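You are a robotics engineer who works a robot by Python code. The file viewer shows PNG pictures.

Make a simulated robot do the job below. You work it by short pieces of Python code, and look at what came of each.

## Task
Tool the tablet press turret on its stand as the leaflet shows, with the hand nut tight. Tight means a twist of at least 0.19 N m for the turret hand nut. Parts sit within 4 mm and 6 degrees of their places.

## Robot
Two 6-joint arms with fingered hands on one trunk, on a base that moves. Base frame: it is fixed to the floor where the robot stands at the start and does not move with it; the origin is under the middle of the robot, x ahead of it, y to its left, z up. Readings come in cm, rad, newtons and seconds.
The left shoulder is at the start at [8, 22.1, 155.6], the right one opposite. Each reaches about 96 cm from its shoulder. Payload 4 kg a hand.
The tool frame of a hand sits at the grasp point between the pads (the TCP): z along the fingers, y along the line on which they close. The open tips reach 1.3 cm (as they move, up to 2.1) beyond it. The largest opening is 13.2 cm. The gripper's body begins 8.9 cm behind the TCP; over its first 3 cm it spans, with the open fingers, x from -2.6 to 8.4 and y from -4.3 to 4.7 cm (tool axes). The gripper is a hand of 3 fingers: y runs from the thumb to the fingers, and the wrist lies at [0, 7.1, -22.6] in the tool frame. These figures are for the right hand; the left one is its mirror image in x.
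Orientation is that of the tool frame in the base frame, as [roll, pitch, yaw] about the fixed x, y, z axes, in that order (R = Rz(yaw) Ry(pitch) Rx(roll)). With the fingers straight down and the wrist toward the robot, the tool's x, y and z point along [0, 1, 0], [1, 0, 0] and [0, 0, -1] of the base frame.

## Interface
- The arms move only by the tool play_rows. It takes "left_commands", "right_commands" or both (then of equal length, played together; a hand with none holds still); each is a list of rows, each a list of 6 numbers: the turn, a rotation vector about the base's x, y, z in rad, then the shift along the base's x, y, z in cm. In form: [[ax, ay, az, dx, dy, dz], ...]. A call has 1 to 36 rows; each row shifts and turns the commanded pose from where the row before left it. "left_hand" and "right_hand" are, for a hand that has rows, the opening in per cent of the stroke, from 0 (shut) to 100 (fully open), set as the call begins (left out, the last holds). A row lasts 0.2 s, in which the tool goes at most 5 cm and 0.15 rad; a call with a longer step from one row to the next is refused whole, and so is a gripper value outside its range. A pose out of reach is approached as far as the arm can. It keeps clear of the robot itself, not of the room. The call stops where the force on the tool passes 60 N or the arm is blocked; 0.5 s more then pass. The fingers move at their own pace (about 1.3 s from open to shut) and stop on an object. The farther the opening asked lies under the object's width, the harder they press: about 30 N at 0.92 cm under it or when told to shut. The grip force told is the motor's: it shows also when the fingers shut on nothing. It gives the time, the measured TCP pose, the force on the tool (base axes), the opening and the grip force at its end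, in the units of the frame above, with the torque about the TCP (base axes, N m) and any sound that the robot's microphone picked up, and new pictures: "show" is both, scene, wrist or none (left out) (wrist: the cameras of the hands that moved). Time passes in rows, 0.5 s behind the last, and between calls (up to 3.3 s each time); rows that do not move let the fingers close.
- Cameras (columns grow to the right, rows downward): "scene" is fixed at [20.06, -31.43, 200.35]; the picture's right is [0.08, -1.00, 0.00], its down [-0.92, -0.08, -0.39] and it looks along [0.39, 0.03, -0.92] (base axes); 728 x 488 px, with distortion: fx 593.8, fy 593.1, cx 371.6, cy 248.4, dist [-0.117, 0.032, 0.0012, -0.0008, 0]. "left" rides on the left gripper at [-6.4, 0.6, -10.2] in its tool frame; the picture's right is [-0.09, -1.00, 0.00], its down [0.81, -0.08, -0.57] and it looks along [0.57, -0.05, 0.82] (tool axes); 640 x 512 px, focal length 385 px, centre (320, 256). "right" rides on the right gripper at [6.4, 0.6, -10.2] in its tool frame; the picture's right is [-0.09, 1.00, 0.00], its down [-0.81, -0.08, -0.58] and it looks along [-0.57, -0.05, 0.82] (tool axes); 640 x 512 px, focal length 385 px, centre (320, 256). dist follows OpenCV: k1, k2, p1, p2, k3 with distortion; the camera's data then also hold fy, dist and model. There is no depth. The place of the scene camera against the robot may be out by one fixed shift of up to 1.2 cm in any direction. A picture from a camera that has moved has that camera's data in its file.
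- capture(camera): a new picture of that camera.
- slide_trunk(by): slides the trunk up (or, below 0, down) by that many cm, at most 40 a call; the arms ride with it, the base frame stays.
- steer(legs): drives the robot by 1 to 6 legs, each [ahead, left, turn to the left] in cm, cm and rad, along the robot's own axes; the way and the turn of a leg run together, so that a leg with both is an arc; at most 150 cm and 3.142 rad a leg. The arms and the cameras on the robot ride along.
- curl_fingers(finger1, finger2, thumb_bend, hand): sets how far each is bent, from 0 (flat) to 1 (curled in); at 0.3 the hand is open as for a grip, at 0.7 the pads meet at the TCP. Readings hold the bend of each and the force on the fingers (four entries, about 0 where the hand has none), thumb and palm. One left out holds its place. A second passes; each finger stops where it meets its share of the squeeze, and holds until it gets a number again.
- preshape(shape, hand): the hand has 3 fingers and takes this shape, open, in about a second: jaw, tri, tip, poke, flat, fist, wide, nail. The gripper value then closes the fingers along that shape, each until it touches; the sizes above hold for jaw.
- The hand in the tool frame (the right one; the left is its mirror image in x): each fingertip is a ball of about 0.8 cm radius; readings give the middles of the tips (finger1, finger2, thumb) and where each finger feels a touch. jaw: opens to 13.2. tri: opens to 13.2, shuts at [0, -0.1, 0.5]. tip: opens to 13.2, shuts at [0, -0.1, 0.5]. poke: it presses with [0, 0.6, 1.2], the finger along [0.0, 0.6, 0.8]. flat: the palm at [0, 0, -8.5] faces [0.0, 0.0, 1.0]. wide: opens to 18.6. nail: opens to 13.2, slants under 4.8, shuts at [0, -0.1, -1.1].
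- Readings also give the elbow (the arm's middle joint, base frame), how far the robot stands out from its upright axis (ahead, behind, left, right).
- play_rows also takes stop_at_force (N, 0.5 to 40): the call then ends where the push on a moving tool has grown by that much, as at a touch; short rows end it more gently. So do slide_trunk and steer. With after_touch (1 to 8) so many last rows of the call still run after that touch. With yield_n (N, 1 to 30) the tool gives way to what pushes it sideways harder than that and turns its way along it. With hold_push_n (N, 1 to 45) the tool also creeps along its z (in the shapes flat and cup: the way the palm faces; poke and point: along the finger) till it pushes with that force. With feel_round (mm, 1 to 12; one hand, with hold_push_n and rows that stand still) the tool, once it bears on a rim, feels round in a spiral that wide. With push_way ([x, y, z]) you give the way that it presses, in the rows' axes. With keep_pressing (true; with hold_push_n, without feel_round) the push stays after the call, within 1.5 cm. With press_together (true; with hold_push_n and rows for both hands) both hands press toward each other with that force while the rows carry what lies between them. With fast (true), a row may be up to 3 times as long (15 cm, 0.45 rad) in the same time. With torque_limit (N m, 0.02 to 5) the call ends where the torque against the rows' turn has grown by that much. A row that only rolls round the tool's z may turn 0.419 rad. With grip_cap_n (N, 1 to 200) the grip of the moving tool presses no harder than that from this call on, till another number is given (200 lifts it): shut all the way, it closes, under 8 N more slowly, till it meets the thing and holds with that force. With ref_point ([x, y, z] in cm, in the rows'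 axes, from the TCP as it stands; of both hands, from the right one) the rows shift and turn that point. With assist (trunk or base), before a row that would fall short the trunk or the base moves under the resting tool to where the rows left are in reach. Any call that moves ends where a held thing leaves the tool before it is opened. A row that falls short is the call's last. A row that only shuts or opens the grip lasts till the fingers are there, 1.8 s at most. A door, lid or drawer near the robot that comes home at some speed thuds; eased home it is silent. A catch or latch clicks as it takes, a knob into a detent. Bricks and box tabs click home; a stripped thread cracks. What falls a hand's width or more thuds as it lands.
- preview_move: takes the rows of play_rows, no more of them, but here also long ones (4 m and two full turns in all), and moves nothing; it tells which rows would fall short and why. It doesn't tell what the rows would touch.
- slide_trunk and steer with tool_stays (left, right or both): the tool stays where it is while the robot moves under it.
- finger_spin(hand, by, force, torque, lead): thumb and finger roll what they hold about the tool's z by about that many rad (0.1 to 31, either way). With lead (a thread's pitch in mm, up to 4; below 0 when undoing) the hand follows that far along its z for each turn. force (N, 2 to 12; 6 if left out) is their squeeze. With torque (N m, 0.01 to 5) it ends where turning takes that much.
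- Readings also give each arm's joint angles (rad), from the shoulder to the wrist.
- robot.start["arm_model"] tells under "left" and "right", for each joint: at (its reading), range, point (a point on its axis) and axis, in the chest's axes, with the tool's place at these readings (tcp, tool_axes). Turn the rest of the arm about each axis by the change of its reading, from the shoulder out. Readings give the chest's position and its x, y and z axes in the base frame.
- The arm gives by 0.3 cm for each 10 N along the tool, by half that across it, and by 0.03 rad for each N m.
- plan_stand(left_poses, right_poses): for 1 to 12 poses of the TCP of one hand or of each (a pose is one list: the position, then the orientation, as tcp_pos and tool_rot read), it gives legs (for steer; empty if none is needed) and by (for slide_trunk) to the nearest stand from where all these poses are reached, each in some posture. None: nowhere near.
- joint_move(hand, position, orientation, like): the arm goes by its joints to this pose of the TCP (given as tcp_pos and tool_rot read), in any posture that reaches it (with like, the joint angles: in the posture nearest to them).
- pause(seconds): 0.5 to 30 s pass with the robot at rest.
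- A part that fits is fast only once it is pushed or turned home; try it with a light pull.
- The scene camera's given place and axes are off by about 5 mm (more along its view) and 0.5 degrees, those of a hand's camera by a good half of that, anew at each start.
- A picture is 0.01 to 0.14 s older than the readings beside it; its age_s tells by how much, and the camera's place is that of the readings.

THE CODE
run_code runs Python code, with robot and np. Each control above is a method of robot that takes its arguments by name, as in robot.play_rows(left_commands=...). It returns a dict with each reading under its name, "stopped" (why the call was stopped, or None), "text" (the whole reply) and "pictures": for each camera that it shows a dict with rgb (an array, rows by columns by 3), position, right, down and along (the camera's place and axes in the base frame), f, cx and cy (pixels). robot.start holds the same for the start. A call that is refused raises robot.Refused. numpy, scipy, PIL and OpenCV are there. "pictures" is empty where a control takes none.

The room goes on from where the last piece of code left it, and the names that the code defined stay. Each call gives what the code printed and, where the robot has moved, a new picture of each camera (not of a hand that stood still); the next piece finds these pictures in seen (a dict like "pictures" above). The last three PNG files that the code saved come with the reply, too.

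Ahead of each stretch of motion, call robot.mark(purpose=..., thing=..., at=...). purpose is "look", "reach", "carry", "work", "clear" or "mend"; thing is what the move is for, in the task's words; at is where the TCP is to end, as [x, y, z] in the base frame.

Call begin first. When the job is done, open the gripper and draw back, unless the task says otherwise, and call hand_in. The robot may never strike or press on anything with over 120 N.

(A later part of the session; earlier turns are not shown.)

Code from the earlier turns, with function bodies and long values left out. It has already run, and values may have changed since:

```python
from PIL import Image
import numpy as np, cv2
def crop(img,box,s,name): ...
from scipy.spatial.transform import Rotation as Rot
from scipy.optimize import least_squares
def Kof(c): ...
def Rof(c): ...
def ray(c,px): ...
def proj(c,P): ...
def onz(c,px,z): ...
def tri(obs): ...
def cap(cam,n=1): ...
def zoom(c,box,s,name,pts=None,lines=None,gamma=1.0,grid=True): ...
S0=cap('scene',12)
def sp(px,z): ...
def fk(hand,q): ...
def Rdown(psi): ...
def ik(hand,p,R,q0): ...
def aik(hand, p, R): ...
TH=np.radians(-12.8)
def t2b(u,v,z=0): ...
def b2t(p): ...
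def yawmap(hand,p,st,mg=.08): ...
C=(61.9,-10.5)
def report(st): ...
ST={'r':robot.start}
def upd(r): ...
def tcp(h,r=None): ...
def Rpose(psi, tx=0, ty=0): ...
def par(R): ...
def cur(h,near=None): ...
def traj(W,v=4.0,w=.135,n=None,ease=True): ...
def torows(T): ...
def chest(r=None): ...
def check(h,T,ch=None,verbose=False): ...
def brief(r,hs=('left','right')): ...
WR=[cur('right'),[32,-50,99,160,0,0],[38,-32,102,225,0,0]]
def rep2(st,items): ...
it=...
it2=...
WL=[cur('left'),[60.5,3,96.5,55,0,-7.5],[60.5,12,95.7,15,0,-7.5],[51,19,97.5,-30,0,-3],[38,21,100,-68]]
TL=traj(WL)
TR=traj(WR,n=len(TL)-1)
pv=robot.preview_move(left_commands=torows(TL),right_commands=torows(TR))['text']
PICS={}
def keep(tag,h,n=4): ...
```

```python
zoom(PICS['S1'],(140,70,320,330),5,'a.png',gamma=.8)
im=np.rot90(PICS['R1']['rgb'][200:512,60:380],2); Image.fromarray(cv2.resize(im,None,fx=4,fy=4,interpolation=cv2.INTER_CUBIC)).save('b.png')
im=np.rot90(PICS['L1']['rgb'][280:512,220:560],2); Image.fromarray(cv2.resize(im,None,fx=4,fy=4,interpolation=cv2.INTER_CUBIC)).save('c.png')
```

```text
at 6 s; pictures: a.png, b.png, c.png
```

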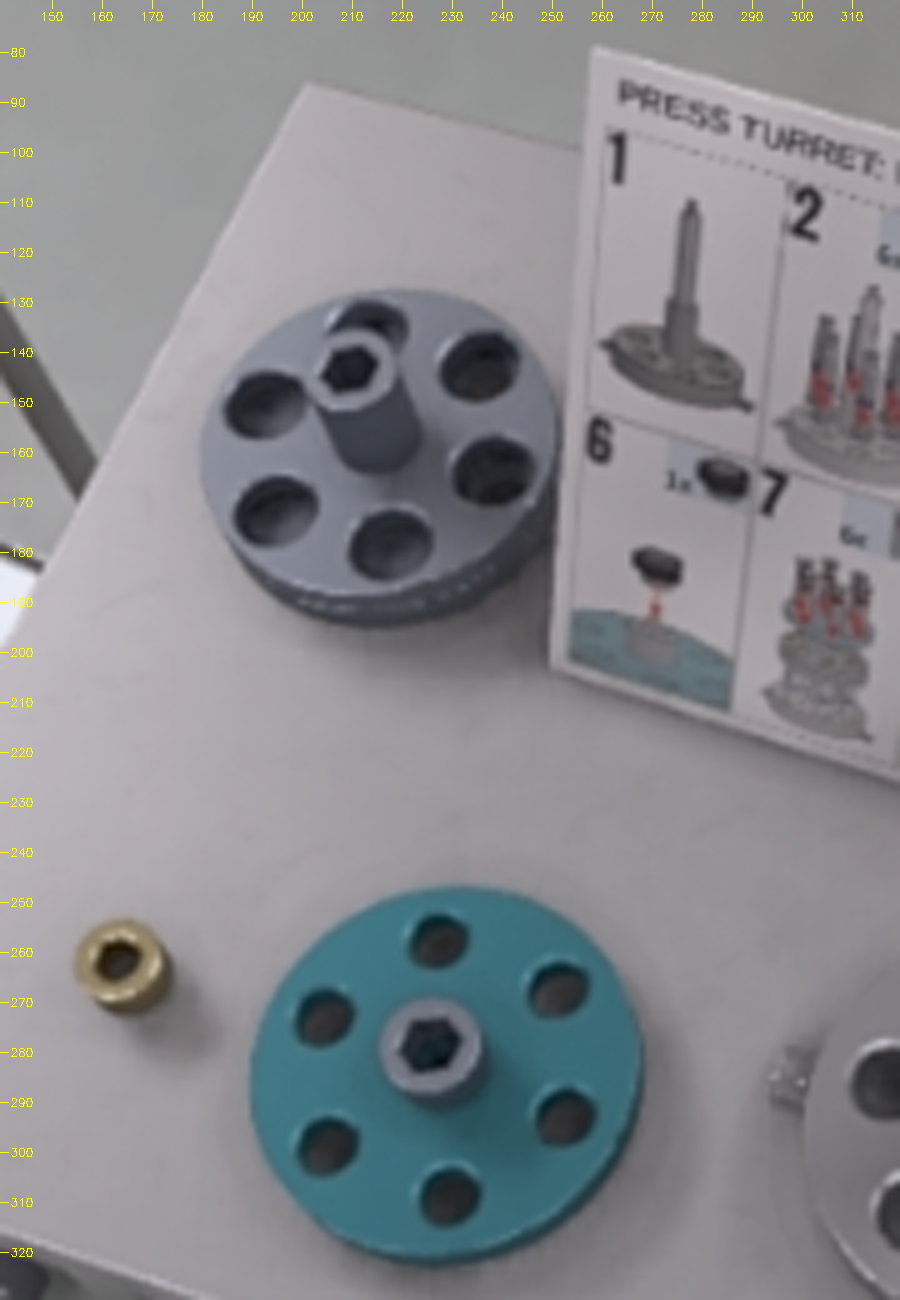

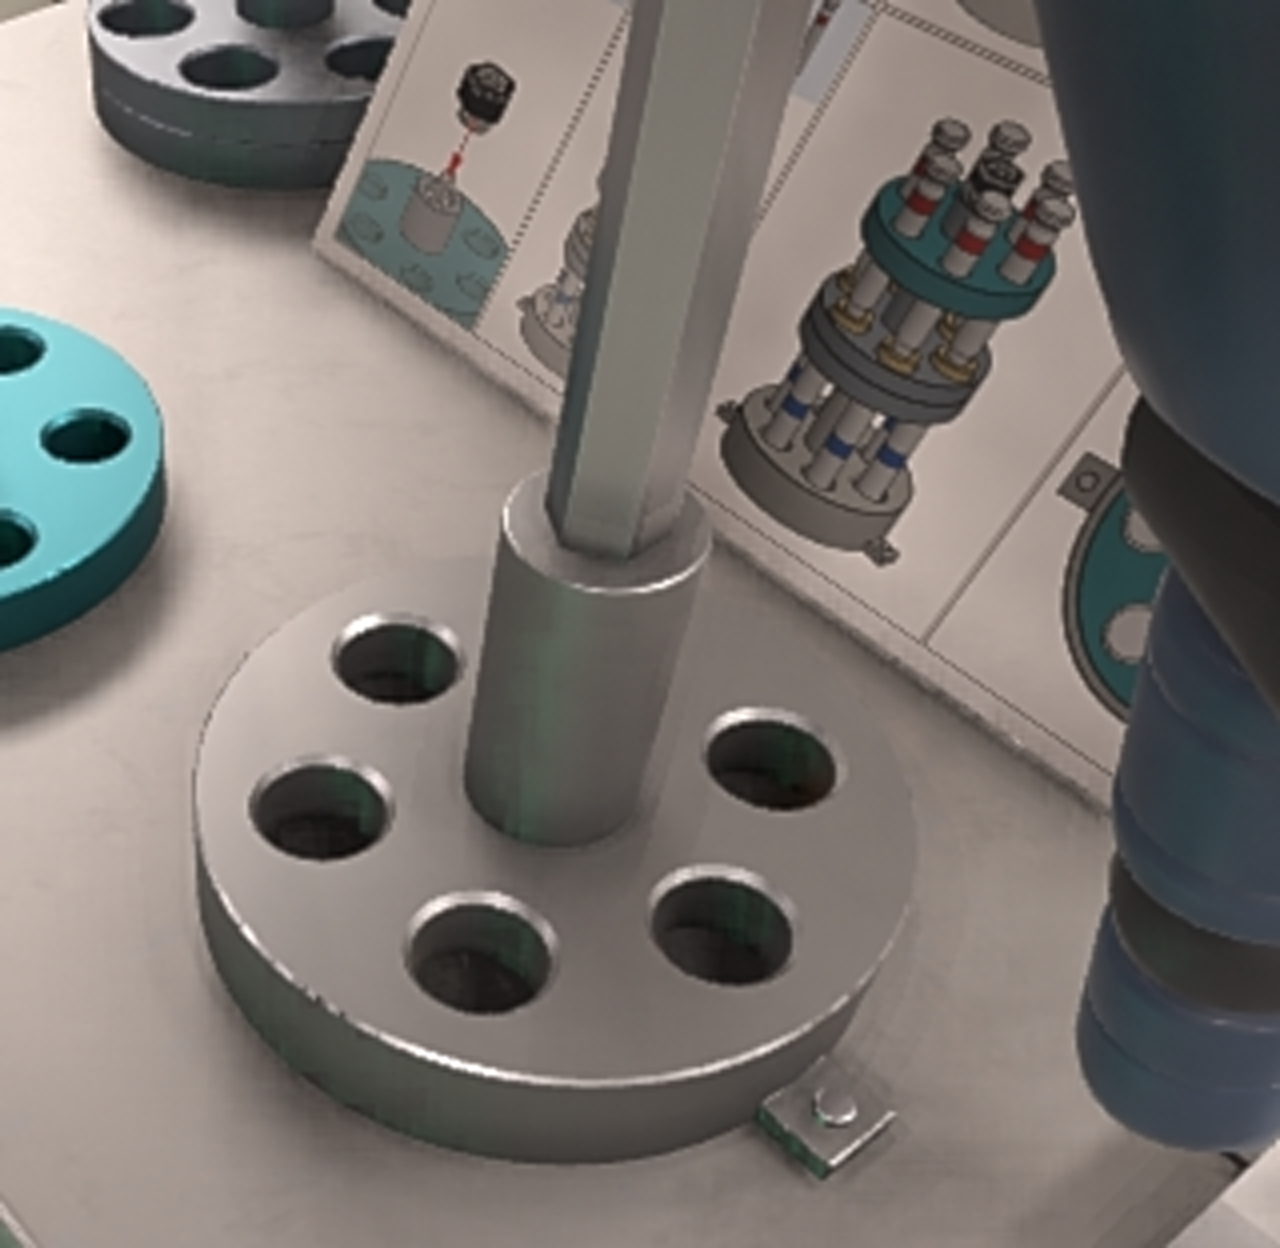

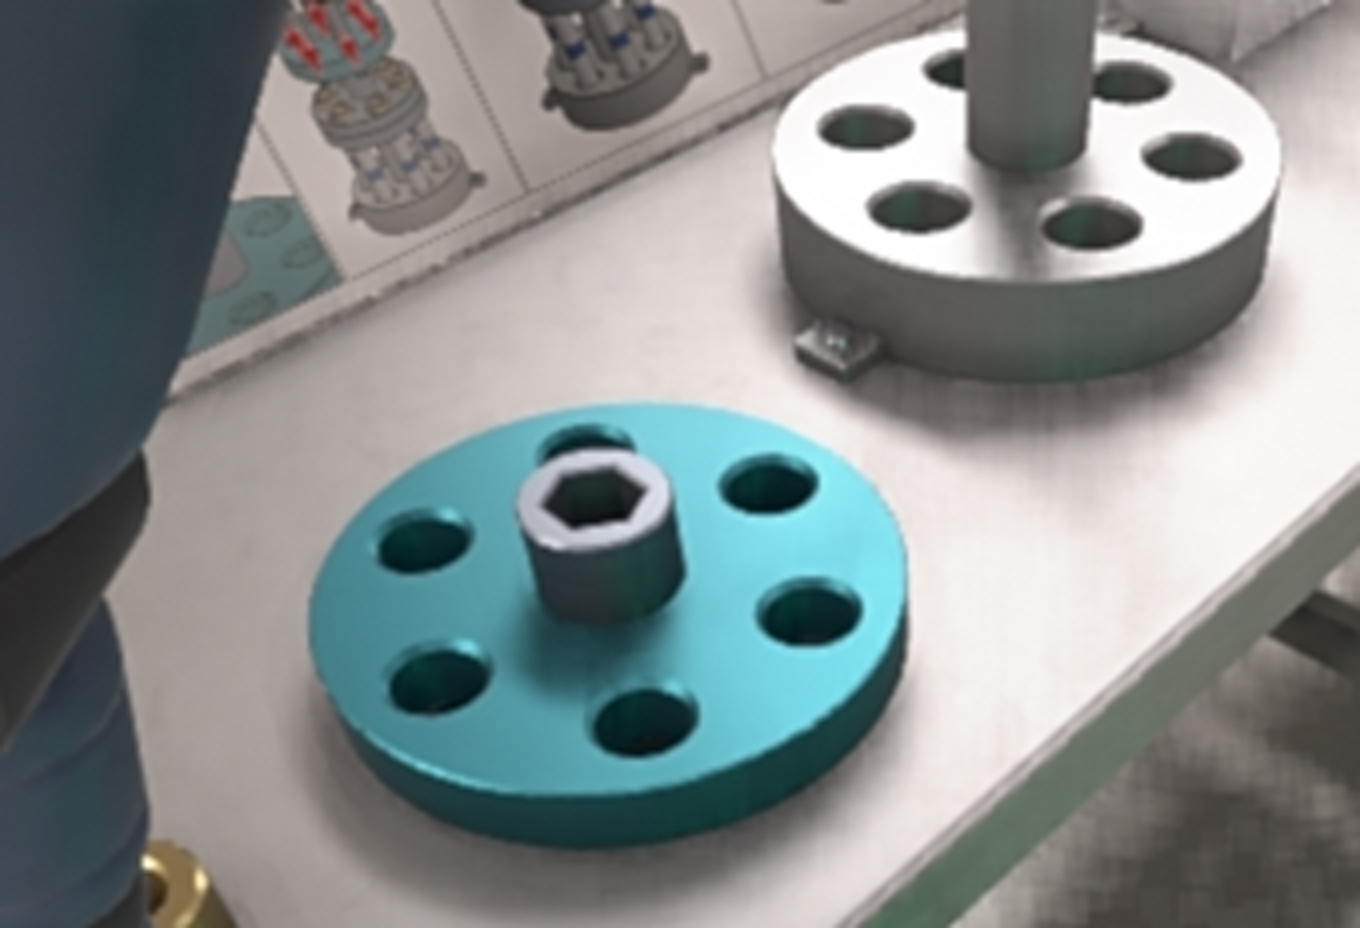

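```python
print(ST['r']['robot x, y, heading'])
d=t2b(16.5,-18)[:2]-np.array(ST['r']['robot x, y, heading'][:2]); a=-TH/2
leg=[float(d[0]*np.cos(a)-d[1]*np.sin(a)),float(d[0]*np.sin(a)+d[1]*np.cos(a)),float(TH-ST['r']['robot x, y, heading'][2])];print(leg)
robot.mark(purpose='reach',thing='blue punches',at=list(map(float,t2b(54.4,3.3,100))))
r=upd(robot.steer(legs=[leg]));brief(r);print(r['text'])
keep('L2','left');keep('R2','right');keep('S2','scene',10)
Image.fromarray(PICS['L2']['rgb']).save('a.png');Image.fromarray(PICS['R2']['rgb']).save('b.png')
```

```text
[0.06, -0.28, -0.002]
[14.299892510268572, -19.455493044862514, -0.22140214425527419]
t 8.3 stopped None chest [12.11, -21.25, 155.52]
left [ 53.61  -8.69 100.15] par [-80.67   0.35   0.32] F [-0.5, -0.4, 0.9] M [0.04, -0.01, -0.04] open 13.2 grip 0.1 q [-0.154, -0.387, 0.0, 2.168, -0.365, -1.183, -2.571]
right [ 41.99 -60.66 102.12] par [-147.77    0.43    0.34] F [0.0, 0.0, -0.4] M [0.04, -0.01, 0.01] open 13.18 grip 0.1 q [0.195, -0.328, 0.0, 2.185, -0.382, -1.276, -2.548]
clock: 8.3
left_tcp_pos: [53.61, -8.69, 100.15]
left_tool_rot: [3.137, 0.007, -1.408]
left_wrist_force: [-0.5, -0.4, 0.9]
left_wrist_torque: [0.04, -0.01, -0.04]
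left_opening: 13.2
left_grip_force: 0.1
left_shape: jaw
left_bend: [0.3, 0.3, 0.3]
left_finger forces: [0.1, 0.1, 0.0, 0.0, 0.0, 0.0]
left_fingertips: [[-1.2, 7.38, 0.51], [1.22, 7.4, 0.56], [0.0, -7.44, 0.36]]
left_joint angles: [-0.154, -0.387, 0.0, 2.168, -0.365, -1.183, -2.571]
left_elbow: [14.89, 2.56, 119.55]
right_tcp_pos: [41.99, -60.66, 102.12]
right_tool_rot: [3.132, -0.001, -2.579]
right_wrist_force: [0.0, 0.0, -0.4]
right_wrist_torque: [0.04, -0.01, 0.01]
right_opening: 13.18
right_grip_force: 0.1
right_shape: jaw
right_bend: [0.3, 0.3, 0.3]
right_finger forces: [0.0, 0.1, 0.0, 0.0, 0.1, 0.1]
right_fingertips: [[1.19, 7.42, 0.49], [-1.15, 7.44, 0.43], [-0.01, -7.55, 0.35]]
right_joint angles: [0.195, -0.328, 0.0, 2.185, -0.382, -1.276, -2.548]
right_elbow: [7.18, -40.92, 118.74]
trunk travel left (down, up): [-80.8, 3.2]
robot x, y, heading: [12.16, -21.09, -0.217]
stands out: [46.3, 29.0, 30.1, 38.8]
chest position: [12.11, -21.25, 155.52]
chest axes: [[0.9754, -0.2205, -0.0017], [0.2205, 0.9754, 0.0013], [0.0014, -0.0017, 1.0]]
at 8 s; pictures: scene, right, left, a.png, b.png
```

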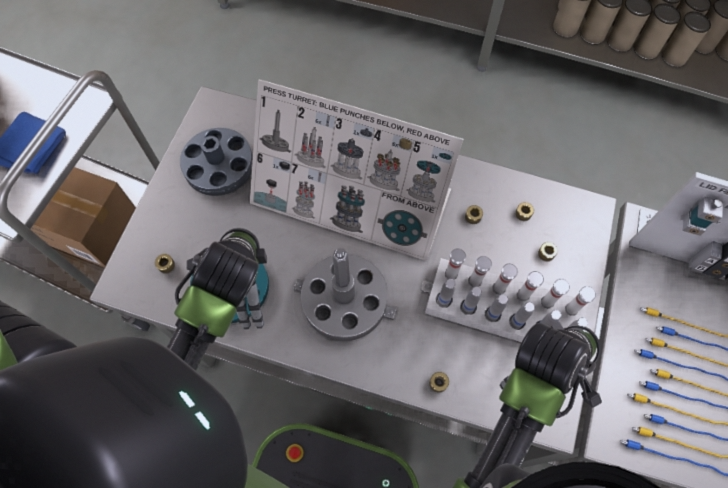

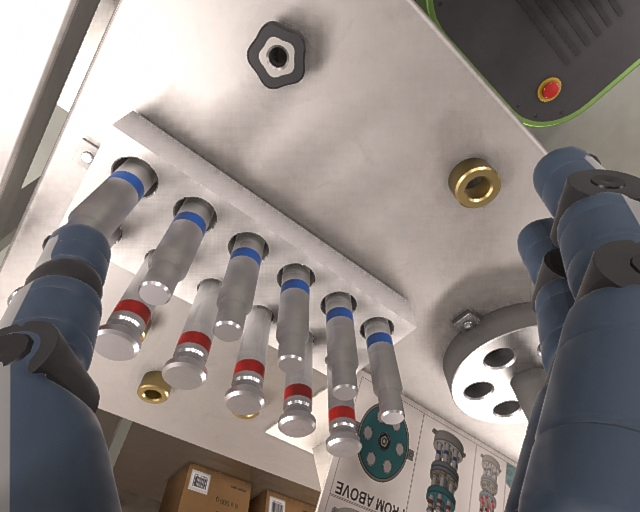

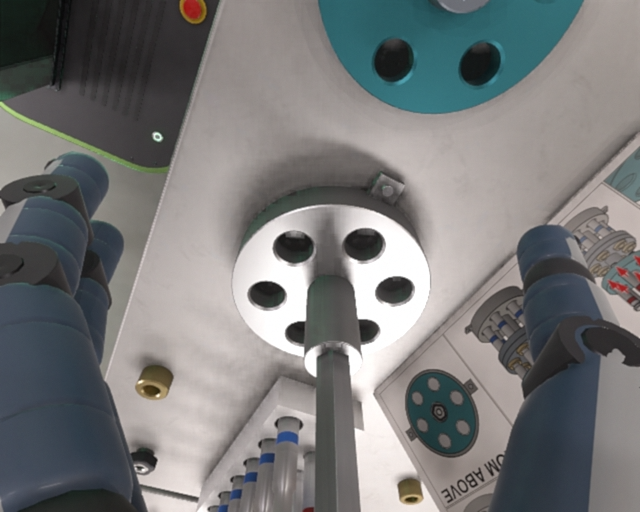

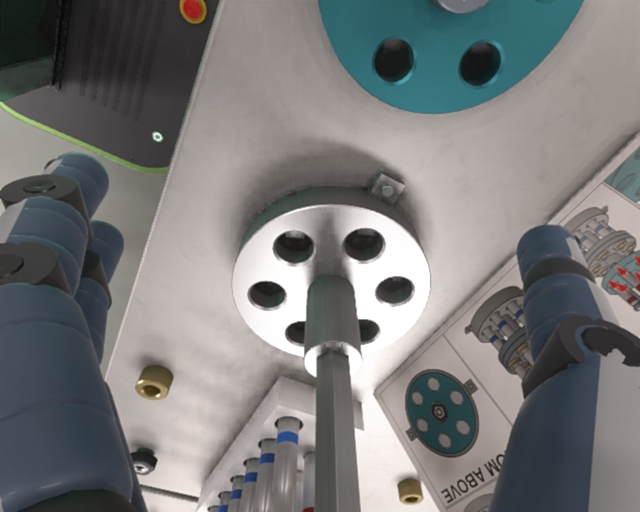

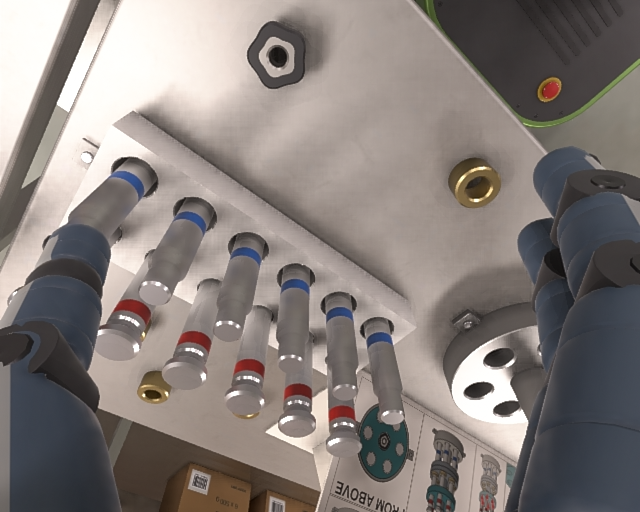

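```python
zoom(PICS['R1'],(140,210,480,470),4,'a.png')
zoom(PICS['L1'],(230,290,500,512),5,'b.png')
zoom(PICS['L2'],(220,160,450,400),5,'c.png')
```

```text
at 8 s; pictures: a.png, b.png, c.png
```

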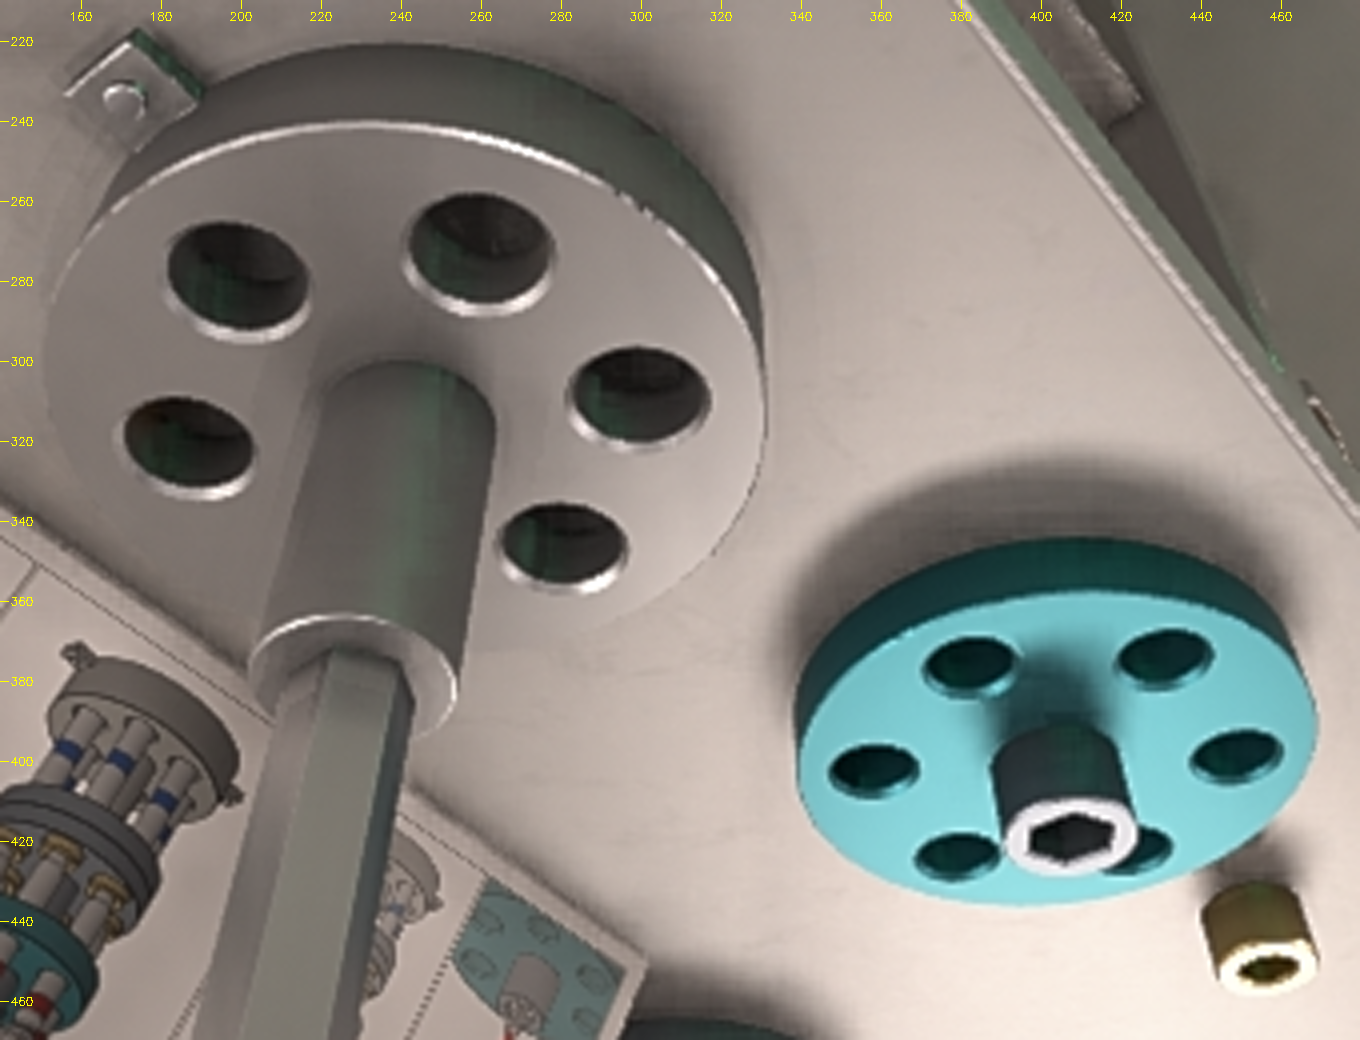

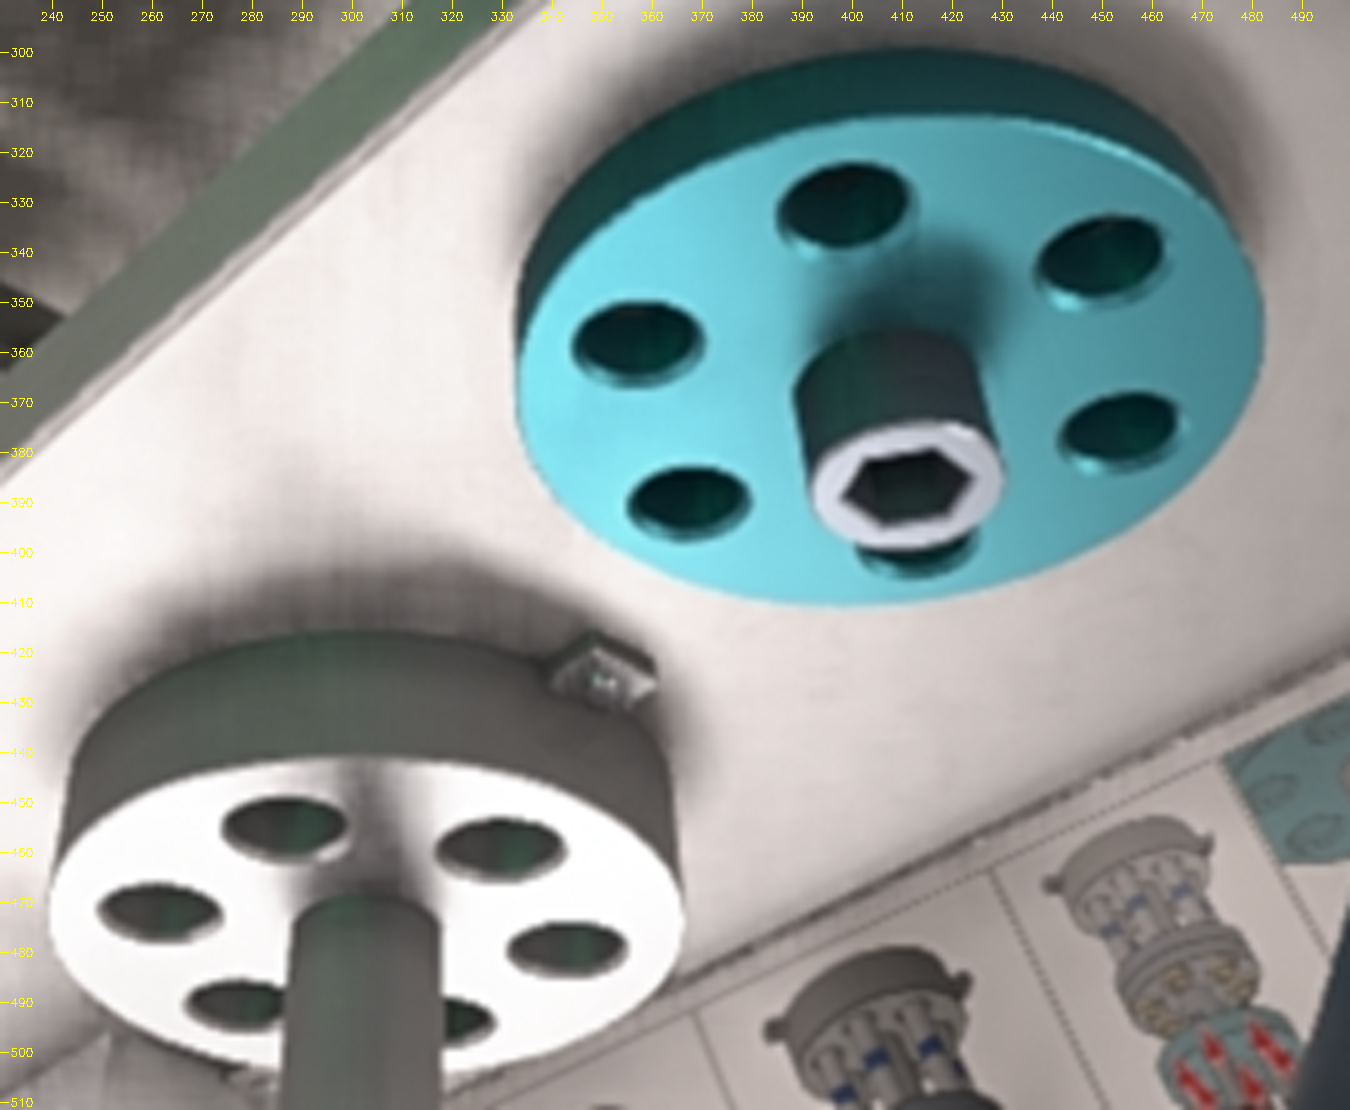

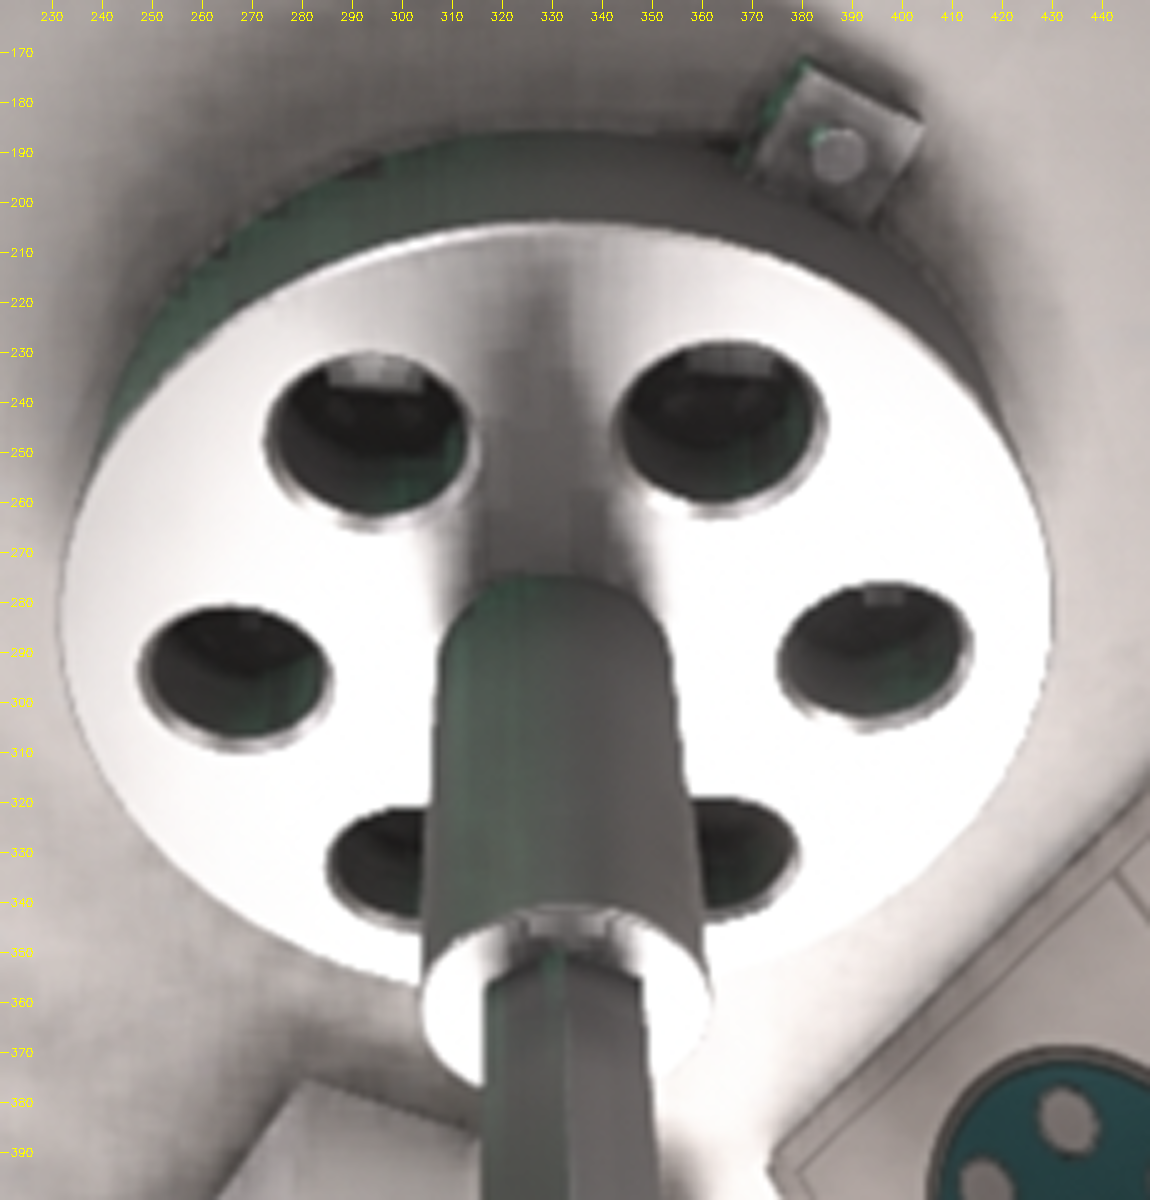

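```python
zoom(PICS['R2'],(70,100,290,420),4,'a.png')
zoom(PICS['R2'],(260,250,560,470),5,'b.png')
zoom(PICS['L2'],(120,350,440,512),4,'c.png')
```

```text
at 8 s; pictures: a.png, b.png, c.png
```

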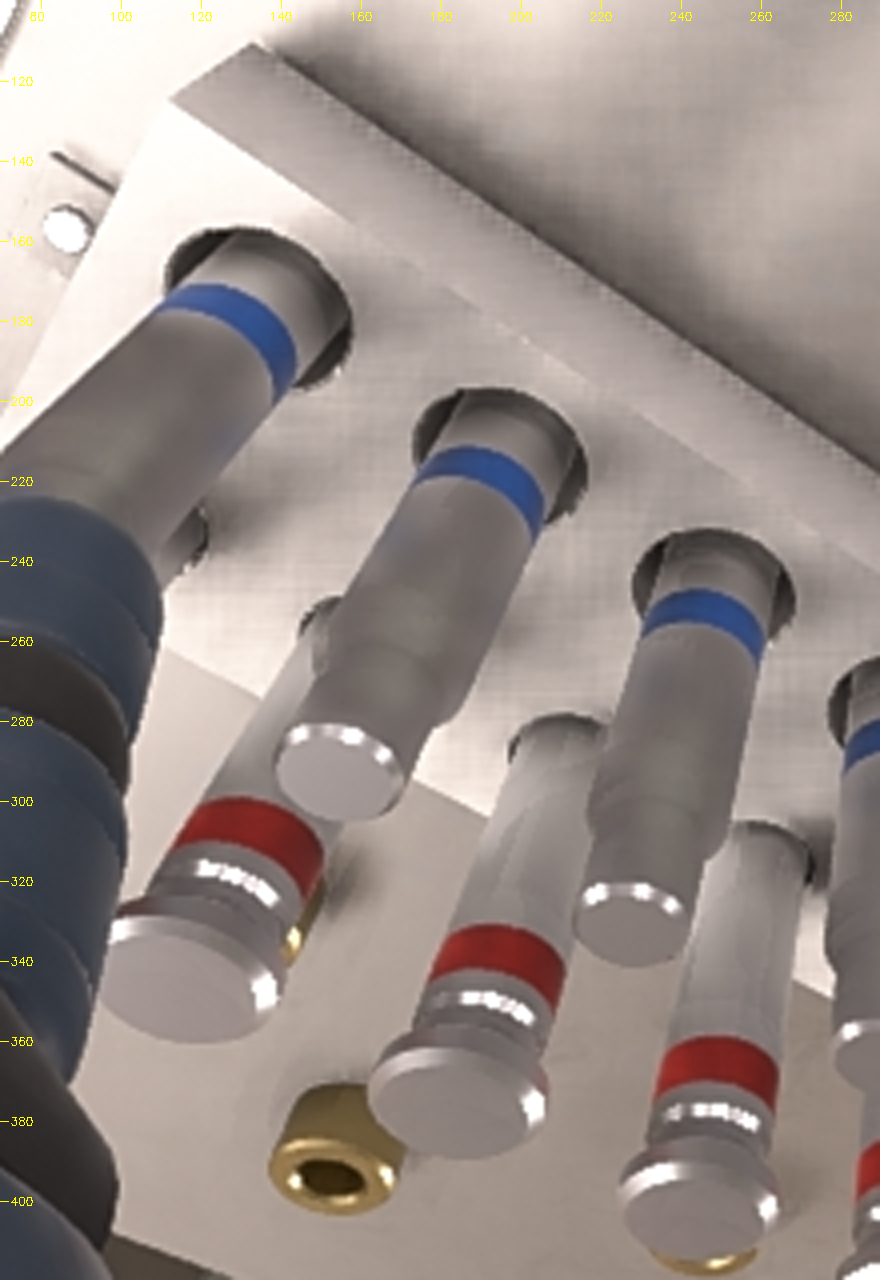

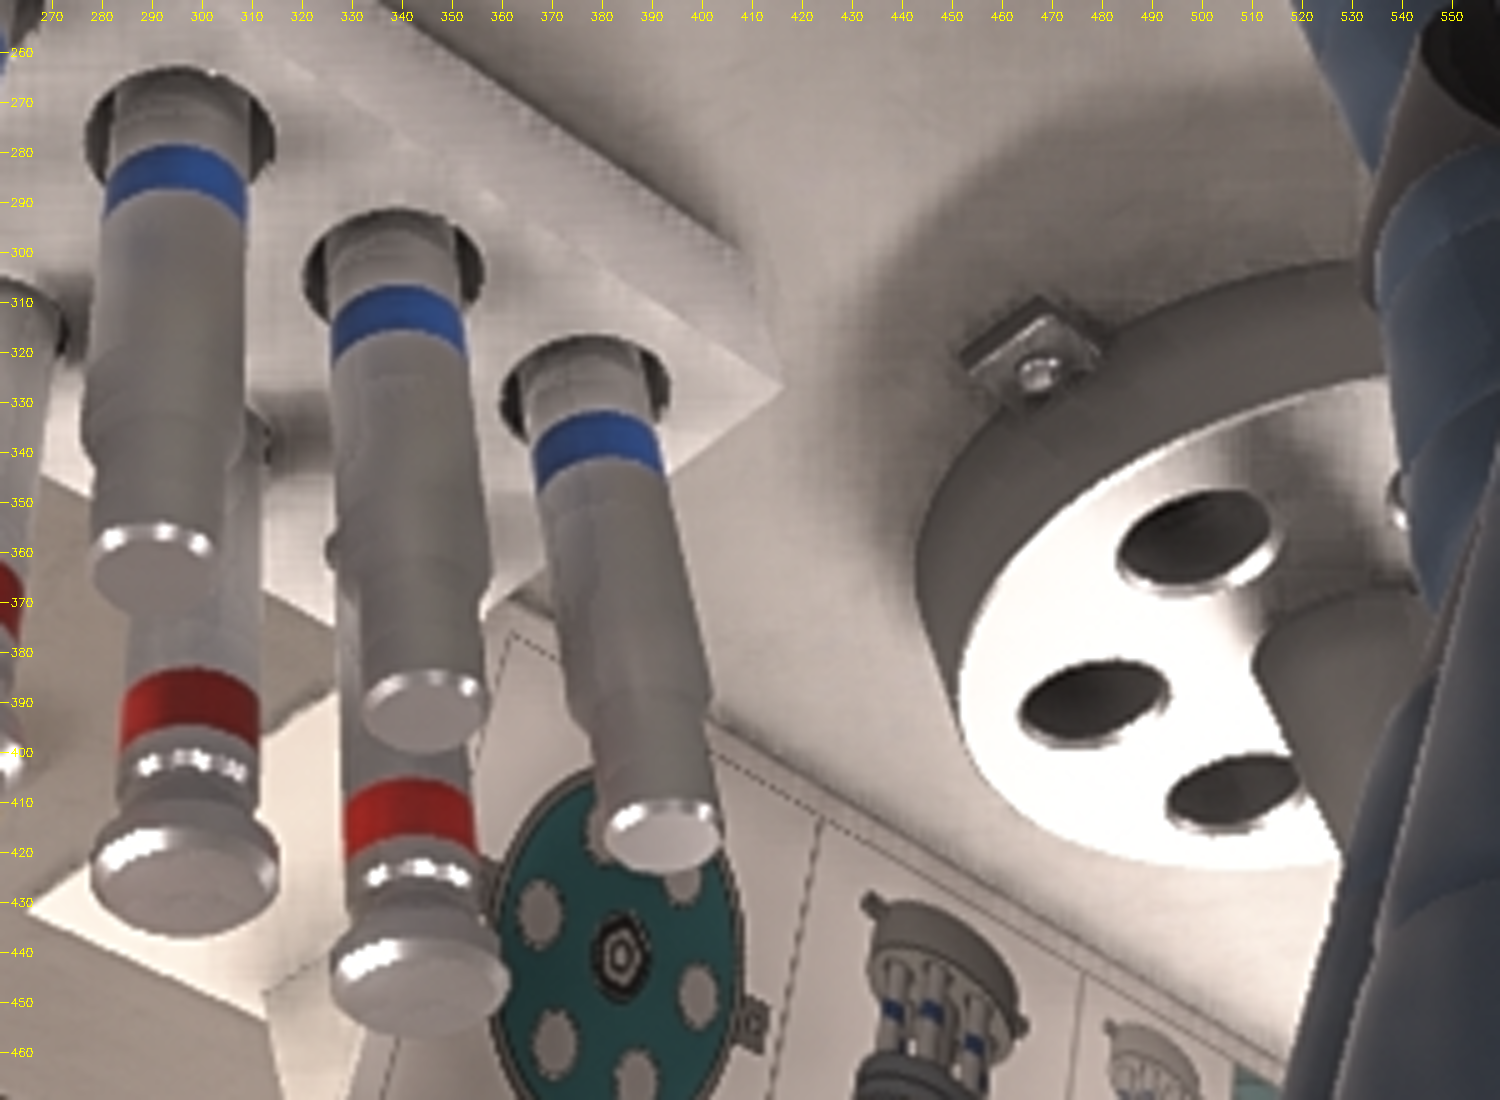

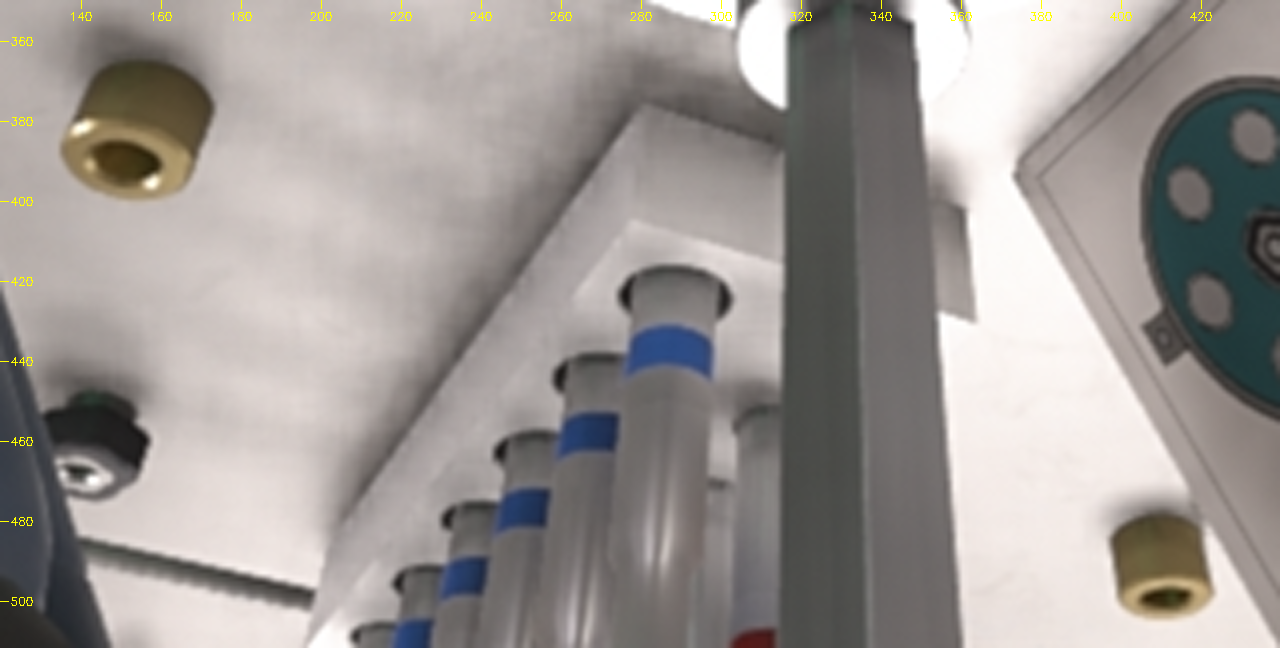

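```python
def Z(x0,y0,s,*pts): return [(x0+(X+.5)/s-.5,y0+(Y+.5)/s-.5) for X,Y in pts]
OB=[]  # (pic, group, px, sigma)
def add(pic,grp,pts,sg=.5):
    for p in pts: OB.append([pic,grp,np.array(p,float),sg,None])
add('R1','th',Z(140,210,4,(239,283.5),(479.5,255),(639,398.5),(562.5,548.5),(189,449)))
add('R1','gh',Z(140,210,4,(971,667.5),(1165,660.5),(1237,758),(874,773),(958,858)))
add('R1','ghub',Z(140,210,4,(1071,836.5)));add('R1','die',Z(140,210,4,(1266,967.5)))
add('R1','sh',Z(140,210,4,(353.5,680)),1)
add('L1','th',Z(230,290,5,(285,831),(501,851),(160,914),(567,951)))
add('L1','gh',Z(230,290,5,(847,212),(1102,262),(1120,434),(689,504),(638,344)));add('L1','ghub',Z(230,290,5,(907.5,486)))
add('L2','th',Z(220,160,5,(372.5,441.5),(720.5,429),(236.5,679),(874.5,657)));add('L2','sh',Z(220,160,5,(567,1006)),1)
add('L2','gh',[(393.5,61),(480.3,64)],1)
add('L2','die',Z(120,350,4,(128.5,157.5),(1165.5,596.5)));add('L2','bh',Z(120,350,4,(675.5,298)))
add('L0','gh',Z(150,50,4,(276,330),(603,289),(800,539),(677,780),(406,809),(200,610)));add('L0','ghub',Z(150,50,4,(482,633)));add('L0','die',Z(150,50,4,(338,1120)))
add('R2','bh',Z(70,100,4,(259,310),(500.5,458),(714,592))+Z(260,250,5,(180.5,135),(394.5,270),(585.5,391)),.7)
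add('R2','bt',Z(70,100,4,(339.5,772),(632.5,925))+Z(260,250,5,(154.5,568),(426,710.5),(664.5,836)))
add('R2','rt',Z(70,100,4,(191,979),(459,1102),(699.5,1212.5))+Z(260,250,5,(185,879.5),(420.5,983.5)),.7)
add('R2','die',Z(70,100,4,(335.5,1174.5)));add('R2','th',Z(260,250,5,(1198.5,542.5),(1095,703.5)))
add('S0','th',Z(145,230,6,(1035,336),(1067,492),(1229,543),(1357,435),(1319,278)),.35)
add('S0','gh',Z(140,70,5,(438,939),(558,987),(565,1116),(449,1195),(328,1145),(324,1015)),.35);add('S0','ghub',Z(140,70,5,(431,1045)),.35);add('S0','die',Z(140,70,5,(120,962)),.35)
add('S0','bh',Z(415,190,6,(175,657),(321,698),(468,743),(615,788),(762,832),(910,875)),.4)
add('S0','bt',Z(415,190,6,(211,562),(369,608),(528,654),(687,700),(846,747),(1005,795)),.35)
add('S0','rt',Z(415,190,6,(257,396),(411,441),(566,486),(722,533),(878,578),(1034,624)),.35)
add('S0','die',Z(415,190,6,(358,138),(662,118),(802,360),(147,1149)),.35)
add('S0','nut',Z(415,190,6,(713,1235)),.35)
PR={}  # name -> [value, prior mean, prior sigma]
def P_(n,v,s): v=np.atleast_1d(np.array(v,float)); PR[n]=[v.copy(),v.copy(),np.ones(len(v))*np.array(s,float)]
P_('tur',[58,-24,83.5,5.8,np.radians(77)],[3,3,3,1,.2]);P_('shz',[90],3)
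P_('teal',[59.1,.6,82,np.radians(3)],[3,3,3,.2]);P_('ghz',[85],3)
P_('rack',[58.7,-44.8,83.5,TH,5.2,6.0],[3,3,3,.1,.5,1]);P_('btz',[93],3);P_('rtz',[93],3)
P_('boff',np.zeros(12),.06);P_('roff',np.zeros(12),.06)
P_('dies',[79.7,-50.9,81.5,-62.3,72.1,-67.3,41.8,-44.6,62.3,15.6],3);P_('diez',[82.5],3);P_('nut',[40.4,-63.5,83],[3,3,1])
P_('c_left',np.zeros(6),[.3]*3+[.006]*3);P_('c_right',np.zeros(6),[.3]*3+[.006]*3);P_('c_scene',np.zeros(6),[1]*3+[.01]*3)
def addpic(t,sp_=.1,sr=.003): P_('p_'+t,np.zeros(6),[sp_]*3+[sr]*3)
for t in ['L0','L1','L2','R1','R2']: addpic(t)
V=lambda n:PR[n][0]
def hexp(cx,cy,z,R,ph): return np.array([[cx+R*np.cos(ph+k*np.pi/3),cy+R*np.sin(ph+k*np.pi/3),z] for k in range(6)])
def feats(g):
    t=V('tur');k=V('rack');e=V('teal')
    a=np.array([np.sin(k[3]),-np.cos(k[3]),0]);b=np.array([np.cos(k[3]),np.sin(k[3]),0])
    row=lambda z,j:np.array([np.r_[k[:2],z]+a*k[4]*i+b*k[5]*j for i in range(6)])
    if g=='th': return hexp(*t),1.65
    if g=='sh': return np.array([[t[0],t[1],V('shz')[0]]]),2.0
    if g=='gh': return hexp(e[0],e[1],e[2],t[3],e[3]),1.4
    if g=='ghub': return np.array([[e[0],e[1],V('ghz')[0]]]),1.9
    if g=='bh': return row(k[2],0),1.6
    if g=='rh': return row(k[2],1),1.3
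    if g=='bt': return row(V('btz')[0],0)+np.c_[V('boff').reshape(6,2),np.zeros(6)],.8
    if g=='rt': return row(V('rtz')[0],1)+np.c_[V('roff').reshape(6,2),np.zeros(6)],1.4
    if g=='die': return np.c_[V('dies').reshape(-1,2),np.ones(len(V('dies'))//2)*V('diez')[0]],1.8
    if g=='nut': return V('nut')[None],.6
    return XF[g]()
XF={}
def fix(c,tag=None):
    c=dict(c);R=Rof(c).T;p=np.array(c['position'],float)
    U,_,Vt=np.linalg.svd(R);R=U@Vt
    d=V('c_'+c['cam']);p=p+R@d[:3];R=R@Rot.from_rotvec(d[3:]).as_matrix()
    if tag and 'p_'+tag in PR:
        d=V('p_'+tag);Q=Rot.from_rotvec(d[3:]).as_matrix();t=c['tcp'][0];p=t+Q@(p-t)+d[:3];R=Q@R
    c['position']=p;c['right'],c['down'],c['along']=R.T;return c
CAM=lambda t:fix(PICS[t],t)
an=np.linspace(0,2*np.pi,49);UC=np.c_[np.cos(an),np.sin(an),0*an]
def circ(c,P,r): return proj(c,np.array(P)+r*UC)
def cen(c,P,r): q=circ(c,P,r);return (q.min(0)+q.max(0))/2
def assoc():
    for o in OB:
        if o[4] is None:
            F,r=feats(o[1]);c=CAM(o[0]);o[4]=int(np.argmin([np.linalg.norm(cen(c,f,r)-o[2]) for f in F]))
EXTRA=[]
def solve(names=None,show=True):
    assoc();names=names or list(PR)
    def setx(x):
        i=0
        for n in names: k=len(PR[n][0]);PR[n][0]=PR[n][1]+x[i:i+k]*PR[n][2];i+=k
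    def f(x):
        setx(x);C_={t:CAM(t) for t in set(o[0] for o in OB)};F={g:feats(g) for g in set(o[1] for o in OB)}
        return np.concatenate([(cen(C_[o[0]],F[o[1]][0][o[4]],F[o[1]][1])-o[2])/o[3] for o in OB]+[np.atleast_1d(e()) for e in EXTRA]+[x])
    x0=np.concatenate([(PR[n][0]-PR[n][1])/PR[n][2] for n in names])
    s=least_squares(f,x0,loss='soft_l1',f_scale=2.5,diff_step=None);res=f(s.x)
    cov=np.linalg.inv(s.jac.T@s.jac);sd=np.sqrt(np.diag(cov));i=0
    for n in names:
        k=len(PR[n][0])
        if show and (show is True or n in show): print(n,V(n).round(3),'+-',(sd[i:i+k]*PR[n][2]).round(3))
        i+=k
    e=res[:2*len(OB)].reshape(-1,2);print('rms',np.sqrt((e**2).mean()))
    for o,x in zip(OB,e):
        if np.linalg.norm(x)>2.5: print('  big',o[0],o[1],o[4],(x*o[3]).round(1))
V('c_scene')[:3]=-Rof(S0)@np.array([.5,1.6,0])
assoc();print([(o[0],o[1],o[4]) for o in OB if o[0]=='R2'])
solve()
for t in ['L0','L2','R2']:
    c=PICS[t];print(t,c['tcp'][1].T@(c['position']-c['tcp'][0]),(c['tcp'][1].T@Rof(c).T).T.ravel())
```

```text
[('R2', 'bh', 5), ('R2', 'bh', 4), ('R2', 'bh', 3), ('R2', 'bh', 2), ('R2', 'bh', 1), ('R2', 'bh', 0), ('R2', 'bt', 4), ('R2', 'bt', 3), ('R2', 'bt', 2), ('R2', 'bt', 1), ('R2', 'bt', 0), ('R2', 'rt', 4), ('R2', 'rt', 3), ('R2', 'rt', 2), ('R2', 'rt', 1), ('R2', 'rt', 0), ('R2', 'die', 1), ('R2', 'th', 3), ('R2', 'th', 4)]
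tur [ 58.45  -24.271  83.748   5.791   1.351] +- [0.093 0.097 0.243 0.02  0.004]
shz [91.52] +- [0.241]
teal [59.219  0.43  82.315  0.218] +- [0.076 0.074 0.242 0.004]
ghz [84.813] +- [0.241]
rack [ 58.926 -44.872  84.109  -0.22    5.187   5.947] +- [0.135 0.145 0.246 0.003 0.02  0.057]
btz [93.982] +- [0.232]
rtz [93.891] +- [0.236]
boff [ 0.013 -0.005  0.002 -0.005 -0.008  0.003  0.005  0.014 -0.009  0.01  -0.011  0.009] +- [0.043 0.04  0.04  0.036 0.039 0.034 0.038 0.033 0.039 0.032 0.048 0.048]
roff [ 0.011 -0.009  0.017 -0.005  0.03   0.031 -0.005  0.023 -0.014  0.088 -0.008  0.025] +- [0.047 0.043 0.046 0.041 0.046 0.038 0.044 0.036 0.045 0.041 0.05  0.049]
dies [ 80.294 -51.126  82.202 -62.578  72.764 -67.533  42.387 -44.855  62.679  15.372] +- [0.211 0.191 0.227 0.215 0.227 0.23  0.141 0.158 0.109 0.142]
diez [82.343] +- [0.257]
nut [ 40.799 -63.58   83.01 ] +- [0.258 0.329 0.994]
c_left [-0.094  0.059 -0.128  0.003 -0.001 -0.001] +- [0.101 0.151 0.19  0.002 0.003 0.003]
c_right [0.113 0.058 0.268 0.003 0.003 0.001] +- [0.173 0.19  0.207 0.003 0.003 0.003]
c_scene [ 1.162  0.125  0.019 -0.001  0.005 -0.003] +- [0.392 0.429 0.367 0.003 0.003 0.003]
p_L0 [ 0.002 -0.008  0.038 -0.002  0.     0.   ] +- [0.098 0.098 0.083 0.003 0.003 0.002]
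p_L1 [ 0.031  0.014  0.029 -0.001 -0.002  0.001] +- [0.09  0.091 0.088 0.002 0.003 0.002]
p_L2 [-0.042 -0.014 -0.052  0.     0.002 -0.001] +- [0.088 0.088 0.083 0.002 0.003 0.002]
p_R1 [-0.009  0.038  0.053 -0.     0.     0.001] +- [0.087 0.086 0.09  0.002 0.003 0.002]
p_R2 [ 0.014 -0.018 -0.074  0.     0.001 -0.001] +- [0.089 0.09  0.091 0.002 0.003 0.002]
rms 0.41948673405440967
L0 [ -6.419   0.342 -10.313] [-0.092 -0.996  0.001  0.814 -0.076 -0.575  0.573 -0.052  0.818]
L2 [ -6.362   0.636 -10.423] [-0.093 -0.996 -0.003  0.815 -0.074 -0.575  0.572 -0.056  0.818]
R2 [  6.38    0.852 -10.246] [-0.092  0.996 -0.001 -0.815 -0.076 -0.575 -0.572 -0.052  0.818]
at 8 s; pictures: none, as the robot has not moved
```

```python
for i in range(3):
    r=robot.capture(camera='left'); c=r['pictures']['left']; print([k for k in r if k!='pictures'][:6], r.get('left_tcp_pos'), r.get('left_tool_rot'), c['position'], c['along'])
print(ST['r']['left_tcp_pos'],PICS['L2']['position'],PICS['L2']['along'], seen['left']['position'] if 'left' in seen else None)
for t in ['L0','L1','L2','R0','R1','R2']:
    c=PICS[t];print(t,c['tcp'][1].T@(c['position']-c['tcp'][0]),(c['tcp'][1].T@Rof(c).T).T.ravel())
c=CAM('R2');L=[]
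for P in feats('bh')[0]:
    L+=[circ(c,P,1.65),circ(c,[P[0],P[1],93.85],.9),circ(c,[P[0],P[1],91.6],1.2)]
for P in feats('rh')[0]:
    L+=[circ(c,P,1.3),circ(c,[P[0],P[1],93.8],1.5)]
zoom(c,(200,220,420,470),5,'a.png',lines=L)
c=CAM('S0');t=V('tur');L=[circ(c,[t[0],t[1],z],r) for z,r in [(83.75,9),(91.5,2),(104,1.2),(106,.5)]]+[circ(c,P,1.65) for P in feats('th')[0]]
zoom(c,(290,240,400,345),10,'b.png',lines=L);zoom(c,(320,240,365,305),14,'c.png')
```

```text
['stopped', 'text', 'taken'] None None [ 52.01  -2.58 110.62] [ 0.143 -0.551 -0.822]
['stopped', 'text', 'taken'] None None [ 52.01  -2.58 110.62] [ 0.143 -0.551 -0.822]
['stopped', 'text', 'taken'] None None [ 52.01  -2.58 110.62] [ 0.143 -0.551 -0.822]
[53.61, -8.69, 100.15] [ 52.01  -2.58 110.62] [ 0.143 -0.551 -0.822] [ 52.01  -2.58 110.62]
L0 [ -6.419   0.342 -10.313] [-0.092 -0.996  0.001  0.814 -0.076 -0.575  0.573 -0.052  0.818]
L1 [ -6.38    0.868 -10.329] [-0.095 -0.995  0.     0.813 -0.078 -0.576  0.574 -0.055  0.817]
L2 [ -6.362   0.636 -10.423] [-0.093 -0.996 -0.003  0.815 -0.074 -0.575  0.572 -0.056  0.818]
R0 [  6.35    0.315 -10.265] [-0.094  0.996 -0.001 -0.815 -0.078 -0.575 -0.572 -0.053  0.819]
R1 [  6.363   0.705 -10.103] [-0.093  0.996 -0.001 -0.815 -0.076 -0.575 -0.572 -0.053  0.818]
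R2 [  6.38    0.852 -10.246] [-0.092  0.996 -0.001 -0.815 -0.076 -0.575 -0.572 -0.052  0.818]
at 8 s; pictures: a.png, b.png, c.png
```

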